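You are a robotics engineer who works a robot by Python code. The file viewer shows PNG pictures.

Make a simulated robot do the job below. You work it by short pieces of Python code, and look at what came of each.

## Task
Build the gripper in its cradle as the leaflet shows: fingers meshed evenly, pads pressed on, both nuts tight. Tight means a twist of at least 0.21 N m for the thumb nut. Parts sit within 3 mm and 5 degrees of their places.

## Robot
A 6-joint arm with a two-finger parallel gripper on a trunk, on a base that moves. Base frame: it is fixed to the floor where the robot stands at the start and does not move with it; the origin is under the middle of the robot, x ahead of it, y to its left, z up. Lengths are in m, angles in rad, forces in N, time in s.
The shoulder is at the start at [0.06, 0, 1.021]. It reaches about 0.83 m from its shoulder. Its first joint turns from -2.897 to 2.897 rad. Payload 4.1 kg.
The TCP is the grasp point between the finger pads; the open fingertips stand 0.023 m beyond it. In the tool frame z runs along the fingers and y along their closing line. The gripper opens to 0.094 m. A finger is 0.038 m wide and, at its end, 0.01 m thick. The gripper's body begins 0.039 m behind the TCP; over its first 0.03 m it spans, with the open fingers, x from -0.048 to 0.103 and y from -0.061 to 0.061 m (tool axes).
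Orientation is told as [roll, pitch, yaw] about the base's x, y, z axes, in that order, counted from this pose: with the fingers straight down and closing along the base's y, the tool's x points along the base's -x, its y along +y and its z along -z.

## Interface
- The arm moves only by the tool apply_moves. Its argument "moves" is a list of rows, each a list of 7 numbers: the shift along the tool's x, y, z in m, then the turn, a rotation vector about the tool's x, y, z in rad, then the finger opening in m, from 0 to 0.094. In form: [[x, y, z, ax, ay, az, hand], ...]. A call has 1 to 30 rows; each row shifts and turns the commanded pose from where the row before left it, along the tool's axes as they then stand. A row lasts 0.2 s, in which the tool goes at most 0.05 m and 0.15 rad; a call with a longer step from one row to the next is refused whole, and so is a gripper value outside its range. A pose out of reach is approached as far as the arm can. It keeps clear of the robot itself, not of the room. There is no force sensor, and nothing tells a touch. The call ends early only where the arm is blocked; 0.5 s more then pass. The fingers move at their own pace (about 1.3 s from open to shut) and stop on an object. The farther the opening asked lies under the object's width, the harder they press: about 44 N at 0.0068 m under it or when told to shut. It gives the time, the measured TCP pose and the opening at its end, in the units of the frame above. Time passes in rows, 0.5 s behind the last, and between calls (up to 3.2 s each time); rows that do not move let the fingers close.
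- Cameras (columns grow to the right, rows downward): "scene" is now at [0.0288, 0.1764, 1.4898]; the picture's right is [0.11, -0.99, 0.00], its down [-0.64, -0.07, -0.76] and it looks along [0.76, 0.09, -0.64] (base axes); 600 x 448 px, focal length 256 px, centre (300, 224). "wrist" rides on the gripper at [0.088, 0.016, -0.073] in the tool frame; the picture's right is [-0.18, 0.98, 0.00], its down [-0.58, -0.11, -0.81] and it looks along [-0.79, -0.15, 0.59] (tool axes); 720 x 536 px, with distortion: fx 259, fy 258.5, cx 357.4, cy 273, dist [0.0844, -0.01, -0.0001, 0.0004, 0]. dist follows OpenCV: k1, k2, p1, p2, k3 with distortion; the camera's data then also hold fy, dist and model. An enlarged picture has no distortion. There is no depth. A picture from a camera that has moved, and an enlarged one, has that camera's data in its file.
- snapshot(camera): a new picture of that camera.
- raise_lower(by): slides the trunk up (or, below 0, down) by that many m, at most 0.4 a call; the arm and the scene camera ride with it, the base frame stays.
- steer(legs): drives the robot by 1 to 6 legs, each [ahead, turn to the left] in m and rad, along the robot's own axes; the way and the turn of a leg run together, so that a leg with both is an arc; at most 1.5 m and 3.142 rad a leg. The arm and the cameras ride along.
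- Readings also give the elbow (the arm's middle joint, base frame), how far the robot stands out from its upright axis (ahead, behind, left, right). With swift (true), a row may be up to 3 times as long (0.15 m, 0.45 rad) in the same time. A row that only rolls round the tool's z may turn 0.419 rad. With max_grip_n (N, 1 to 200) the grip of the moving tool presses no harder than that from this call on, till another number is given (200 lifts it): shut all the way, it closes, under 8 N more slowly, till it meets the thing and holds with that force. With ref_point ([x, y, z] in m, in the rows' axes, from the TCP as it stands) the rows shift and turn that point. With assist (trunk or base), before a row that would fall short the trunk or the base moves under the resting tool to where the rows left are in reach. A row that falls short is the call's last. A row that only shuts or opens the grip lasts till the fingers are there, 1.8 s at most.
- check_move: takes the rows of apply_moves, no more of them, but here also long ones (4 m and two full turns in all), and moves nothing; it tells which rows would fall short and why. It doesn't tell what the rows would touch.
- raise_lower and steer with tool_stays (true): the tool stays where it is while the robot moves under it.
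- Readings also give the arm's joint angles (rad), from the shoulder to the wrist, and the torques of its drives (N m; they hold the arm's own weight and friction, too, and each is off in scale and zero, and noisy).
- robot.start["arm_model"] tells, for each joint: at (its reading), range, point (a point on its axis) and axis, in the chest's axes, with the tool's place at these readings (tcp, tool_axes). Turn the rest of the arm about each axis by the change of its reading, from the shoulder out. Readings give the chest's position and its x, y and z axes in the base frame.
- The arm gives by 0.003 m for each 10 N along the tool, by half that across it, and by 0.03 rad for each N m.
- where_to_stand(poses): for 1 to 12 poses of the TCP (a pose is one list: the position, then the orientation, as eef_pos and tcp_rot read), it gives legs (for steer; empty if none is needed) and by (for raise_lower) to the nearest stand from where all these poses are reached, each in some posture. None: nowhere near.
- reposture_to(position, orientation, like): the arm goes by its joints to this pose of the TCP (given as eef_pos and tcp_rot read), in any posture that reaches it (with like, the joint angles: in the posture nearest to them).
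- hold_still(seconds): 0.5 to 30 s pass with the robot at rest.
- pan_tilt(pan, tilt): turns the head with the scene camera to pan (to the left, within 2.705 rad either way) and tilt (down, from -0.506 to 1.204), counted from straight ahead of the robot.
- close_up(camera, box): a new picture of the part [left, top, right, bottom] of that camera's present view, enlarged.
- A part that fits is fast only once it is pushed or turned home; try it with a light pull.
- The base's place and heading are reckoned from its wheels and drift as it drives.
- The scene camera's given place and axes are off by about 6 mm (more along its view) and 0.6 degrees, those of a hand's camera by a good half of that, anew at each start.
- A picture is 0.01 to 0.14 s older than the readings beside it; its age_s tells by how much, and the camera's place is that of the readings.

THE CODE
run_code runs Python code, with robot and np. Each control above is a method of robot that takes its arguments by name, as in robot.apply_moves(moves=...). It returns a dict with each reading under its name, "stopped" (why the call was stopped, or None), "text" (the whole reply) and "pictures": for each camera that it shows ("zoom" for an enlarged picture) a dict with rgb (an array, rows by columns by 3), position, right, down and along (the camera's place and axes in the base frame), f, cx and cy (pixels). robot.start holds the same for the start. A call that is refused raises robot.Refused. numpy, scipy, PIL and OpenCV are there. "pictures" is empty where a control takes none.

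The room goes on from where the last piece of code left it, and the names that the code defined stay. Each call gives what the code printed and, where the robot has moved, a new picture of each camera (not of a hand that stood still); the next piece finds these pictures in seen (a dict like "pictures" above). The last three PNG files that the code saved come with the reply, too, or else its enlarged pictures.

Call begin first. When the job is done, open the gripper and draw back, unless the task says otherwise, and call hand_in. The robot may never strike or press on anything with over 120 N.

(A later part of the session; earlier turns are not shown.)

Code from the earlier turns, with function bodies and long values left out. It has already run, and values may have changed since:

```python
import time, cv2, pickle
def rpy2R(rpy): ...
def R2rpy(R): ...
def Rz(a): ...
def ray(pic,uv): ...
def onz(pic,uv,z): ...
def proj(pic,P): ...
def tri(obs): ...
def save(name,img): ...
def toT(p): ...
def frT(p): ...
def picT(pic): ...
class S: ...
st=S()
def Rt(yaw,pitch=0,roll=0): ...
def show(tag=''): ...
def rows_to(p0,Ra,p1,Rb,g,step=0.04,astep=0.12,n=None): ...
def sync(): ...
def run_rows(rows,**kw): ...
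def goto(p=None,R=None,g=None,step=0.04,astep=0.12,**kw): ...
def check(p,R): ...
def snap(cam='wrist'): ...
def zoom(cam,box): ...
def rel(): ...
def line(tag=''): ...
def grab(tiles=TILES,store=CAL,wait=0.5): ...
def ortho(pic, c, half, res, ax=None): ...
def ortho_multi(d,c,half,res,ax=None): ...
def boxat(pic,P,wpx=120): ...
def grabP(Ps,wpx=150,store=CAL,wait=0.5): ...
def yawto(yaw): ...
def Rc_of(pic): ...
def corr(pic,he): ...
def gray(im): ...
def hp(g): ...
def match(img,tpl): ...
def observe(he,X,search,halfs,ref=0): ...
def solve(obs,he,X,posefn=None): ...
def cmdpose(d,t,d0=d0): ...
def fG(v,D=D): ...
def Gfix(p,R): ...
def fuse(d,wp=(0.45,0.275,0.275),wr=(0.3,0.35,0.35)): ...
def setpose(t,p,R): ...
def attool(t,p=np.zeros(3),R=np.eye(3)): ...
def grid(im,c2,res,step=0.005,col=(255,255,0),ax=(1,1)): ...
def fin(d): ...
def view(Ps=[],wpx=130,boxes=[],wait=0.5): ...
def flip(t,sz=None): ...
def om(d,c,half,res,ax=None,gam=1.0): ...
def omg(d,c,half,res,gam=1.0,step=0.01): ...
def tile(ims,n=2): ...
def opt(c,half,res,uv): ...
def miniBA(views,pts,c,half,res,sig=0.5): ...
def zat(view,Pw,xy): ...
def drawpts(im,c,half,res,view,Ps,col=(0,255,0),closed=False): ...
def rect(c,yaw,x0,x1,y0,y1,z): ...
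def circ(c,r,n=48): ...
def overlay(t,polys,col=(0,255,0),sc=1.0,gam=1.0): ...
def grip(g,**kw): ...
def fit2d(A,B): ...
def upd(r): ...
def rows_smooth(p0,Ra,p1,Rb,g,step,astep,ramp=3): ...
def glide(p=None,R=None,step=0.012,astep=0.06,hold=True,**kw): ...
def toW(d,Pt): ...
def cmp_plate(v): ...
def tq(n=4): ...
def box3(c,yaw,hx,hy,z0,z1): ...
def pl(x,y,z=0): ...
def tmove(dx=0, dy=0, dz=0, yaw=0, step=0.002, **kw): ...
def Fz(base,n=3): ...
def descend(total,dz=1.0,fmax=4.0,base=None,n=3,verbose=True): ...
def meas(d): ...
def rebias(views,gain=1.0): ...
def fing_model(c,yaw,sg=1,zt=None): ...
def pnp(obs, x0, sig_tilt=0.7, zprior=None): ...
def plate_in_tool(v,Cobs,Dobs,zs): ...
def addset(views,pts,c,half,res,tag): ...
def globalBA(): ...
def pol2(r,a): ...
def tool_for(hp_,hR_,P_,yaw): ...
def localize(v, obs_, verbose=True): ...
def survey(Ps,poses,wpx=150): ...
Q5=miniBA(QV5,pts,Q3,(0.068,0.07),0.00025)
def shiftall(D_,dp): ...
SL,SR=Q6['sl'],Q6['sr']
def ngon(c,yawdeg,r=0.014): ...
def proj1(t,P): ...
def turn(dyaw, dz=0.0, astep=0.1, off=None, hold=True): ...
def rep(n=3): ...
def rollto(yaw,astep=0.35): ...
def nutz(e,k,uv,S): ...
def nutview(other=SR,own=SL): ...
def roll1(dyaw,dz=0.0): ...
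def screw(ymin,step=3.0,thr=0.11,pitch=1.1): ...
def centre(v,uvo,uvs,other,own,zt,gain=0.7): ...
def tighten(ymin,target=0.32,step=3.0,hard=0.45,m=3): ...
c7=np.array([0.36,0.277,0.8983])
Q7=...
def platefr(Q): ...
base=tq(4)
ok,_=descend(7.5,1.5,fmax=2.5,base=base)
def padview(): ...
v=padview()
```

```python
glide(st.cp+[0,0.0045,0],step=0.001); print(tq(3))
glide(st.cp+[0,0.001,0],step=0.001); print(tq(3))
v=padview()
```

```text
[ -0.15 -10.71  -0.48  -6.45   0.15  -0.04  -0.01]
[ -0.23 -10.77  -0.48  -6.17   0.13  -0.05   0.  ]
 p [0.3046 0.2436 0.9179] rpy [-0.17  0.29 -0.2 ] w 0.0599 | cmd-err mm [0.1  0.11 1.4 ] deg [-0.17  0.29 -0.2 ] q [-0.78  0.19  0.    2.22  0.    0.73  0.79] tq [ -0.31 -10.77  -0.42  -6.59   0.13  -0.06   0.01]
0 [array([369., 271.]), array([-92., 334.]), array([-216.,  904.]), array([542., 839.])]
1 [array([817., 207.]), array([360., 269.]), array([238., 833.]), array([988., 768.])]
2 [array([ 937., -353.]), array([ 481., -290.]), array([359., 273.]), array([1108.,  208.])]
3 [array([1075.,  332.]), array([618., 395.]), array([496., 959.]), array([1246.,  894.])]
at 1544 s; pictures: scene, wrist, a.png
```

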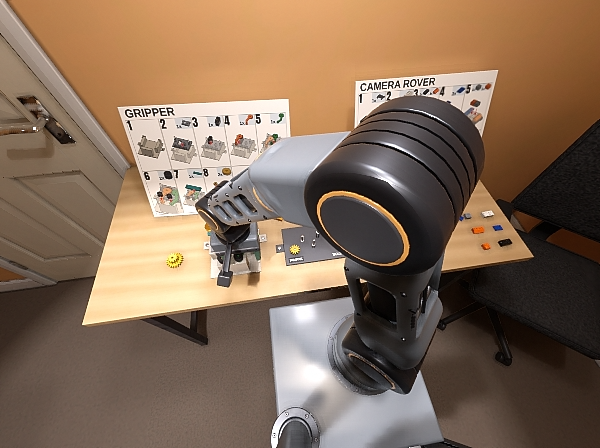

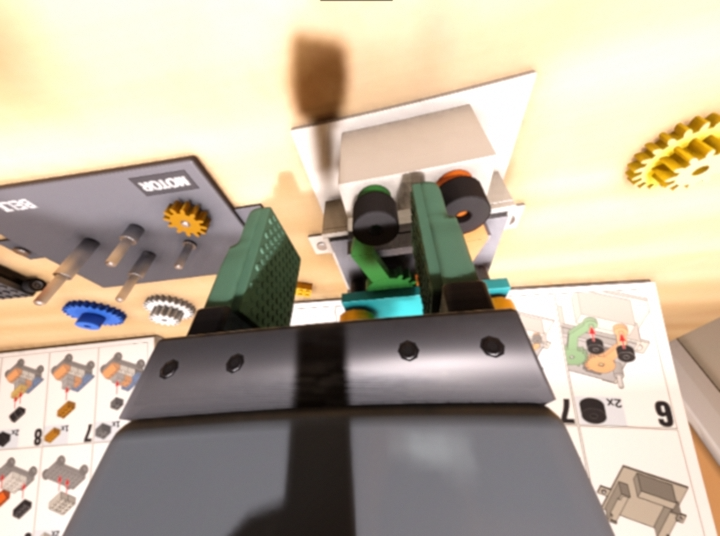

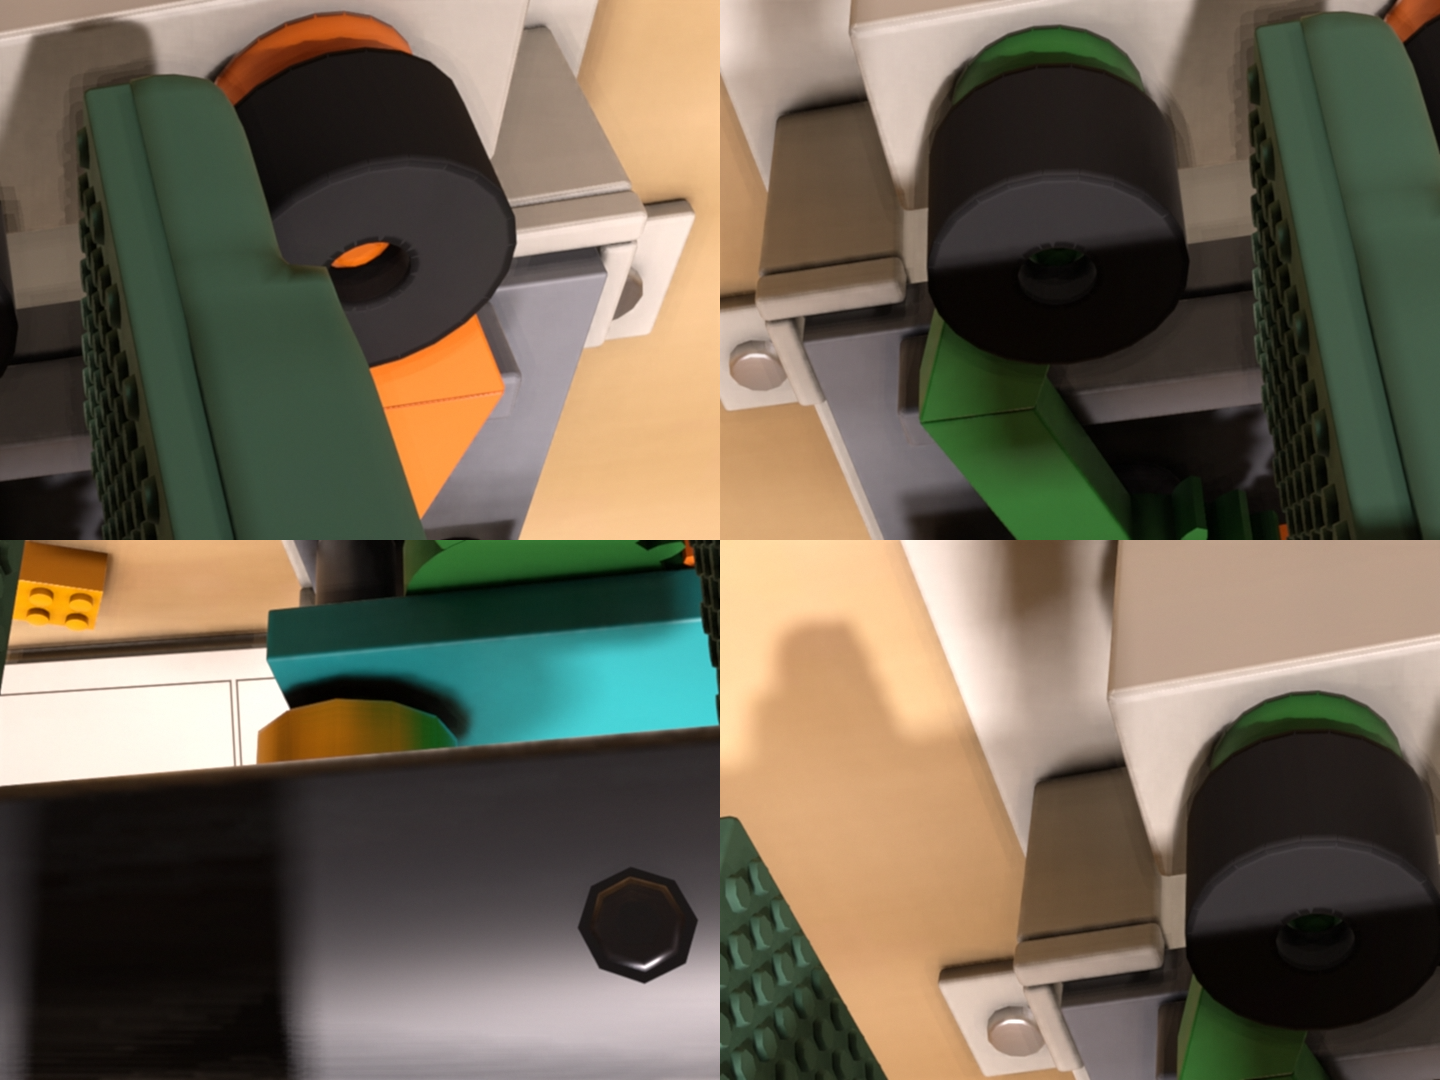

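```python
glide(st.cp+[0,0.0014,0],step=0.001); print(tq(3))
v=padview()
```

```text
[ -0.21 -10.68  -0.43  -6.28   0.17  -0.08  -0.02]
 p [0.3046 0.2456 0.9168] rpy [-0.17  0.29 -0.2 ] w 0.0599 | cmd-err mm [0.06 0.68 0.3 ] deg [-0.17  0.29 -0.2 ] q [-0.79  0.19  0.    2.22  0.    0.73  0.79] tq [ -0.1  -10.72  -0.38  -6.48   0.12  -0.02  -0.01]
0 [array([368., 271.]), array([-91., 334.]), array([-207.,  901.]), array([549., 835.])]
1 [array([817., 207.]), array([362., 269.]), array([247., 830.]), array([995., 765.])]
2 [array([ 926., -350.]), array([ 472., -288.]), array([357., 272.]), array([1104.,  207.])]
3 [array([1070.,  332.]), array([615., 394.]), array([500., 956.]), array([1248.,  891.])]
at 1547 s; pictures: scene, wrist, a.png
```

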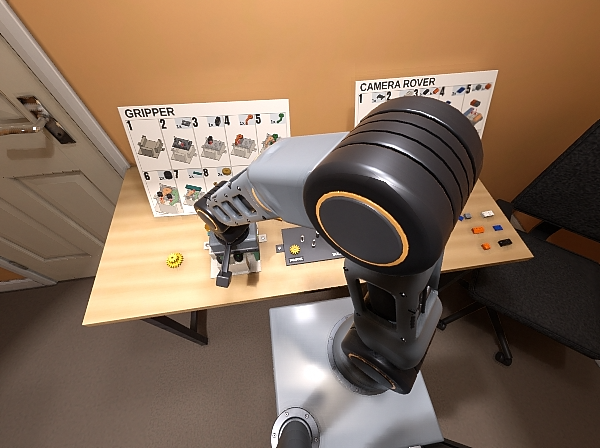

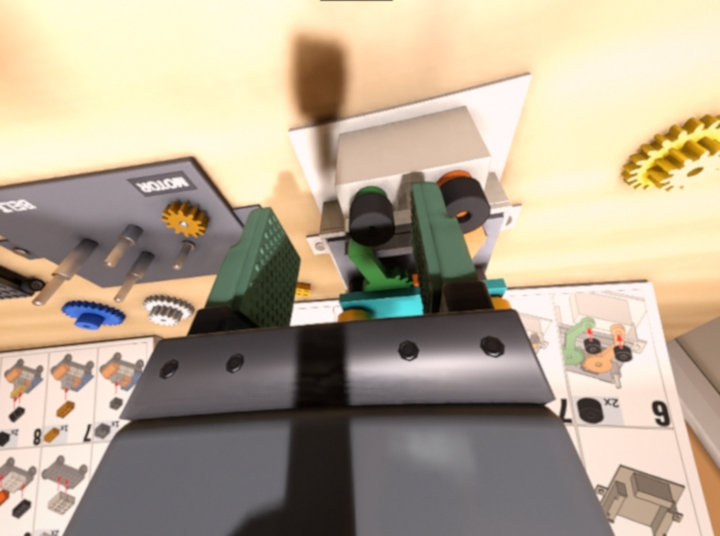

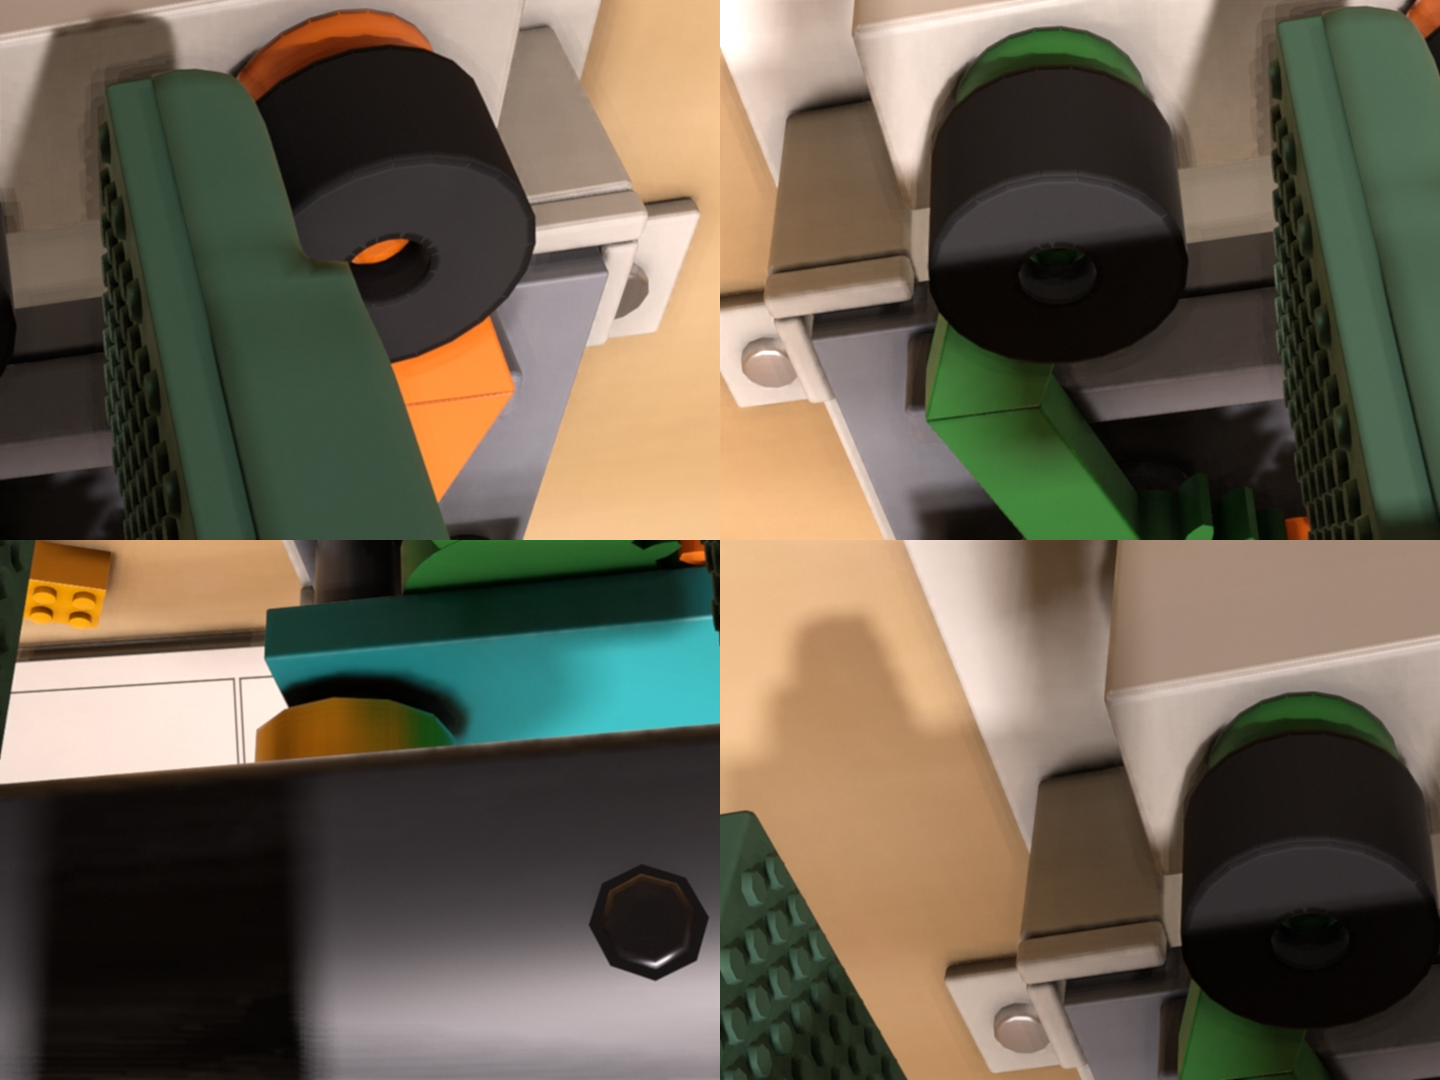

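```python
glide(st.cp+[0,-0.0035,0],step=0.001)
glide(st.cp+[0,0,0.015],step=0.003)
glide([st.cp[0],st.cp[1],0.985],step=0.012)
print(grip(0.094))
V8=[]
for (x,y,z,yaw) in [(0.36,0.277,0.985,90),(0.35,0.277,0.985,180),(0.36,0.277,0.985,-90),(0.35,0.277,0.985,0)]:
    yawto(yaw); goto([x,y,z],Rt(yaw)); V8.append(view([SL,SR,Q5['op'],Q5['gp'],[0.37,0.277,0.88]],wpx=130))
ims=[omg(d,c7,0.085,0.00022) for d in V8]
save('a.png',tile(ims,2))
```

```text
0.0938
at 1575 s; pictures: scene, wrist, a.png
```

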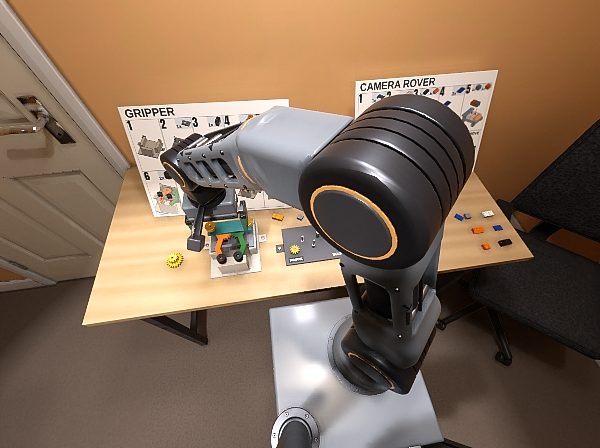

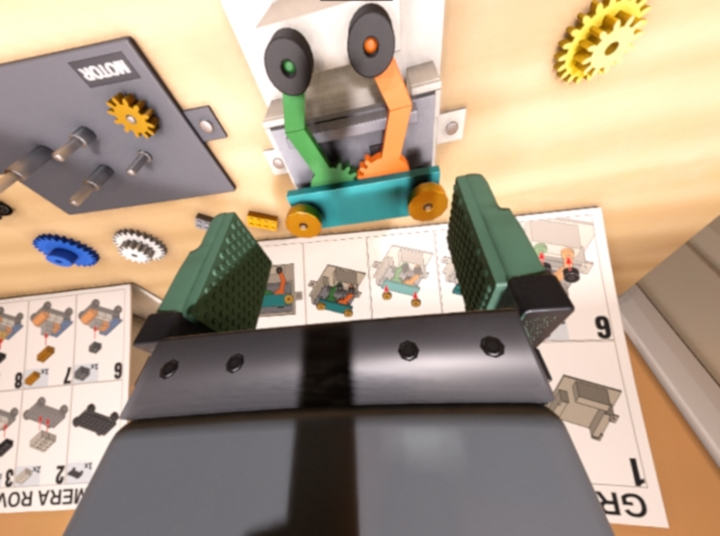

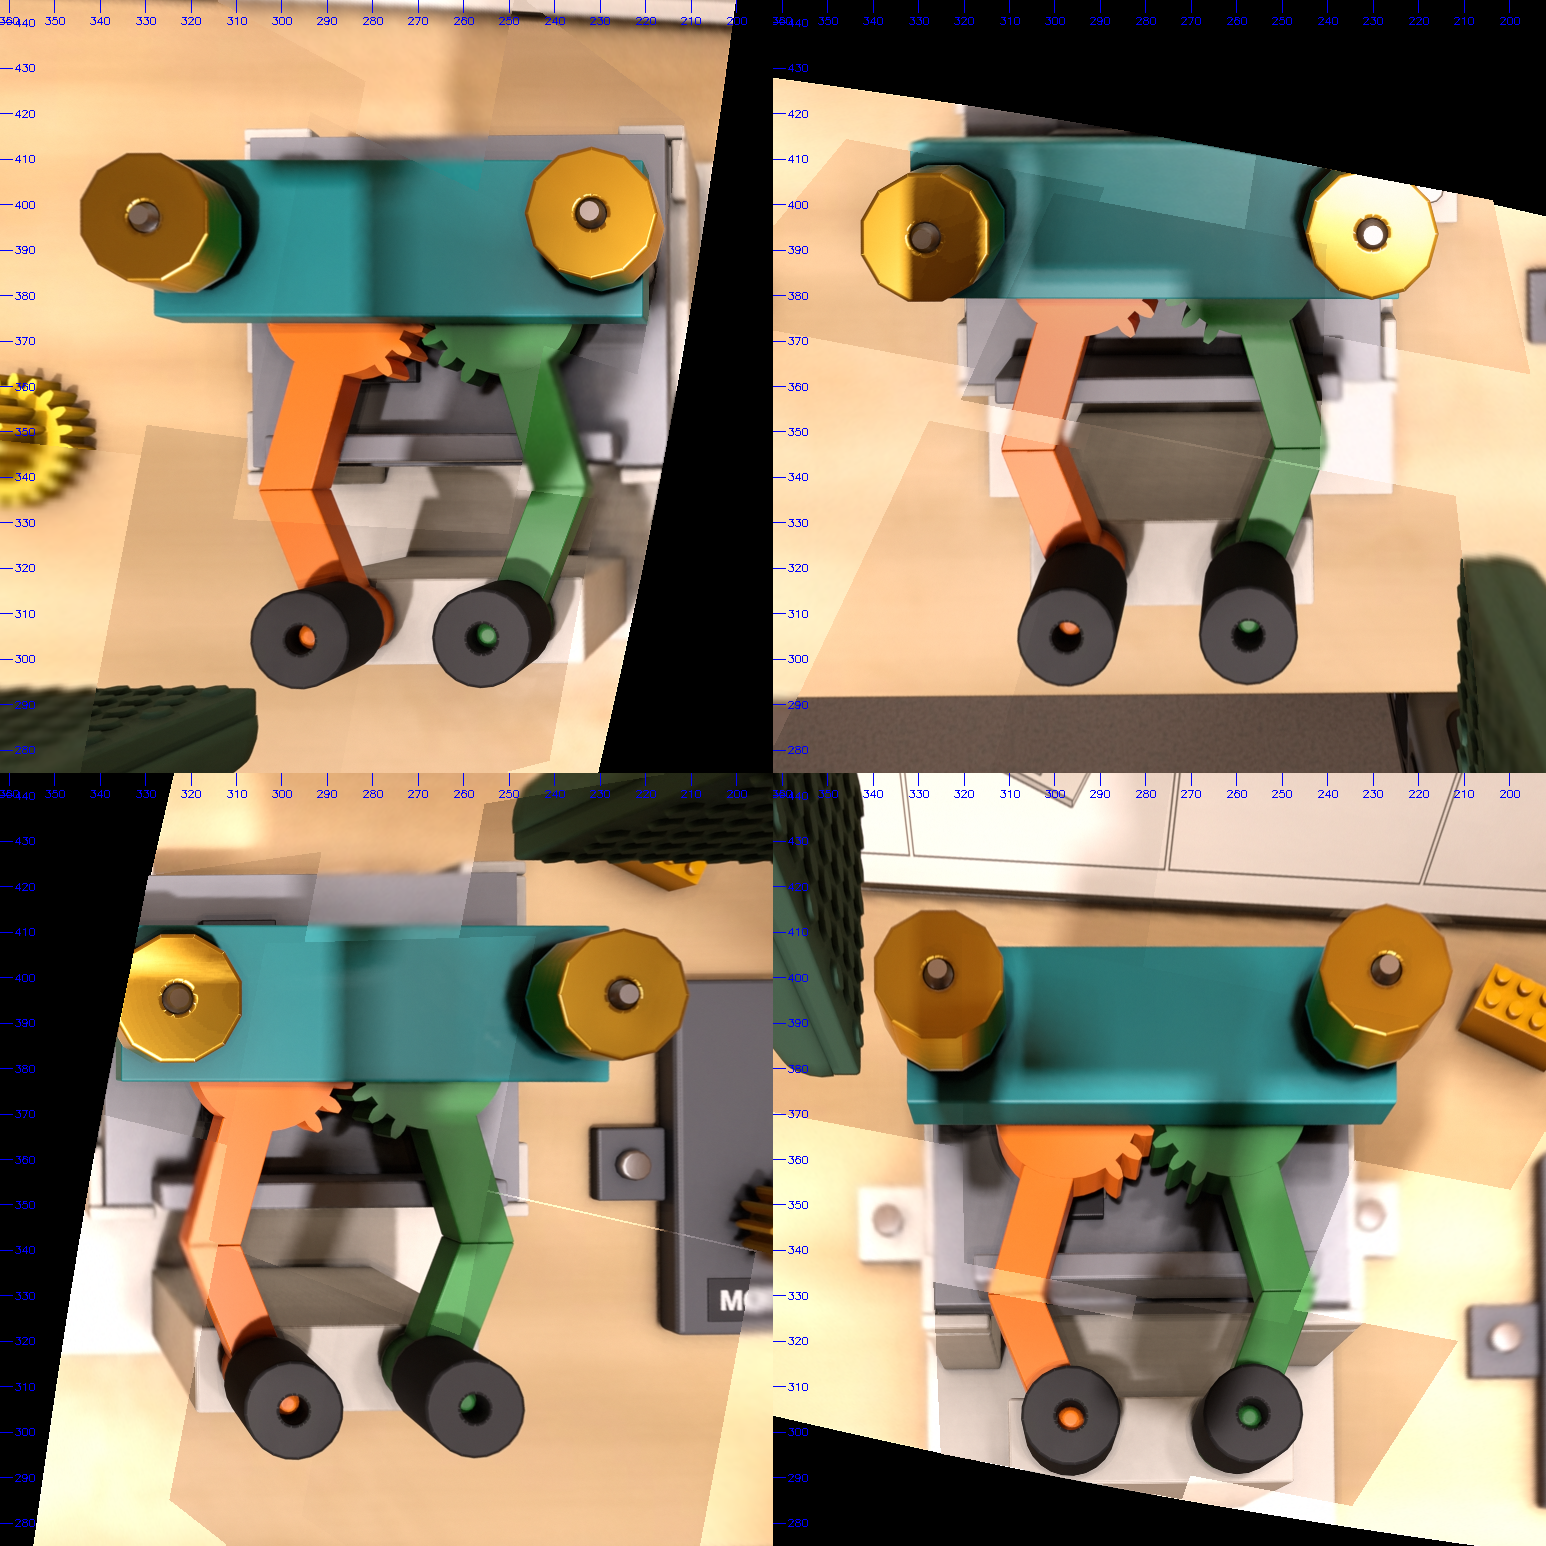

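```python
Q8=miniBA(V8,{'op':[(300,638),(293,637),(293,637),(297,642)],'gp':[(482,637),(475,635),(475,636),(480,641)],'sl':[(141,215),(152,238),(177,226),(164,195)],'sr':[(590,211),(600,235),(628,220),(616,191)]},c7,0.085,0.00022)
platefr(Q8)
goto([0.35,0.277,1.06],Rt(0),step=0.03)
goto([0.36,0.0,1.08],Rt(0),step=0.03)
print(check([0.20,-0.38,1.10],Rt(-30)))
goto([0.20,-0.38,1.10],Rt(-30),step=0.03); st.yaw=-30
upd(robot.hold_still(seconds=3)); show()
t1=zoom('scene',[185,200,285,290]); t2=zoom('scene',[140,180,420,300])
save('a.png',cv2.resize(t1['rgb'],None,fx=1.6,fy=1.6,interpolation=cv2.INTER_CUBIC))
save('b.png',cv2.resize(t2['rgb'],None,fx=2,fy=2,interpolation=cv2.INTER_CUBIC))
```

```text
view offsets [[-0.22, 0.19, 0.17], [0.18, -0.72, 0.16], [-0.12, -0.03, 0.11], [0.15, 0.31, -0.78]]
op [304.  297.  897.2] [0.05, 0.12, 0.08, 0.12]
gp [304.2 256.6 897.1] [0.03, 0.12, 0.07, 0.12]
sl [394.7 324.7 905.6] [0.03, 0.22, 0.32, 0.2]
sr [395.6 230.4 905.8] [0.1, 0.07, 0.1, 0.1]
mid [0.3952 0.2776 0.9057] yaw 0.52
op [-91.   20.2  -8.5]
gp [-91.1 -20.1  -8.6]
sl [ 0.  47.1 -0.1]
sr [  0.  -47.1   0.1]
every row is in reach
 p [ 0.2035 -0.3801  1.1004] rpy [ -0.17  -0.11 -30.17] w 0.0938 | cmd-err mm [ 3.49 -0.13  0.4 ] deg [-0.21 -0.01 -0.17] q [ 1.22  0.11  0.    1.72  0.    1.31 -0.69] tq [ -0.29 -11.5   -0.55  -8.41   0.14   0.02   0.02]
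at 1585 s; pictures: scene, wrist, a.png, b.png
```

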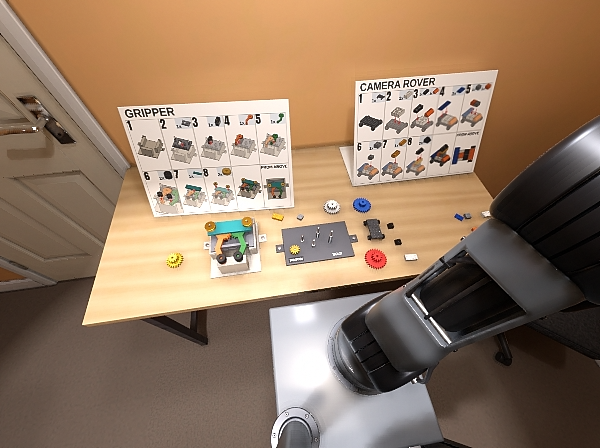

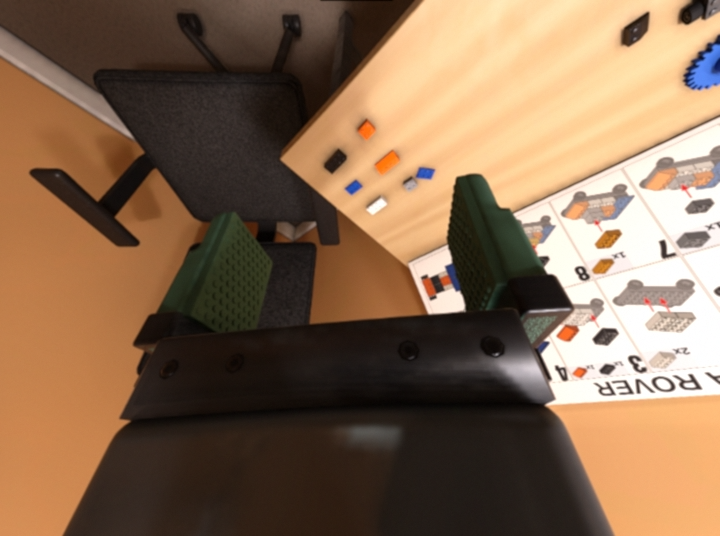

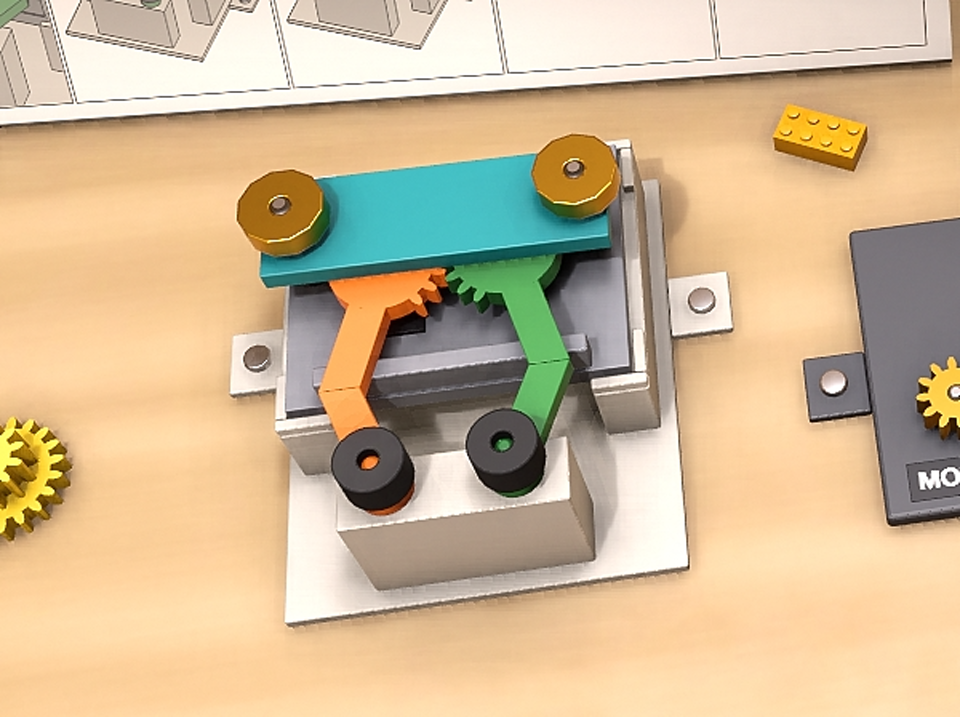

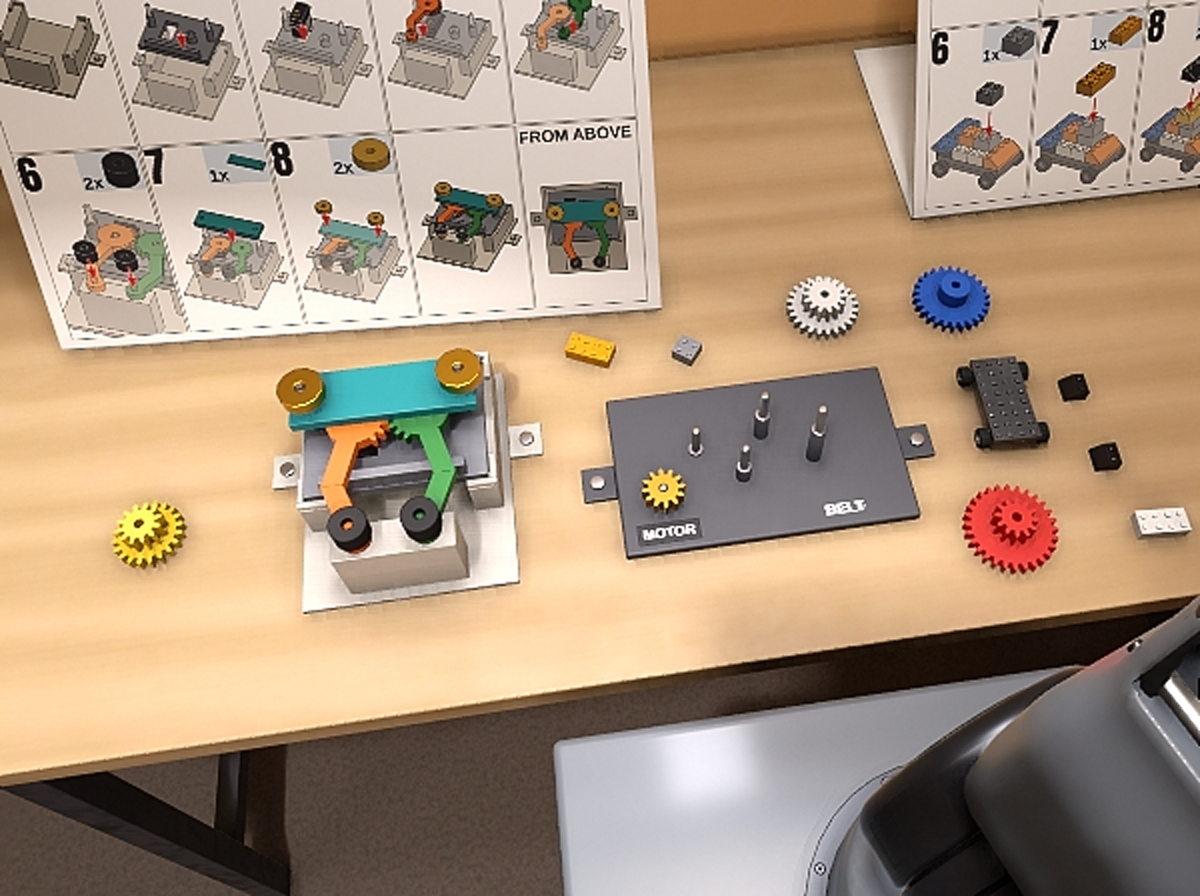

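Request:
hand_in()

```text
Handed in.
```

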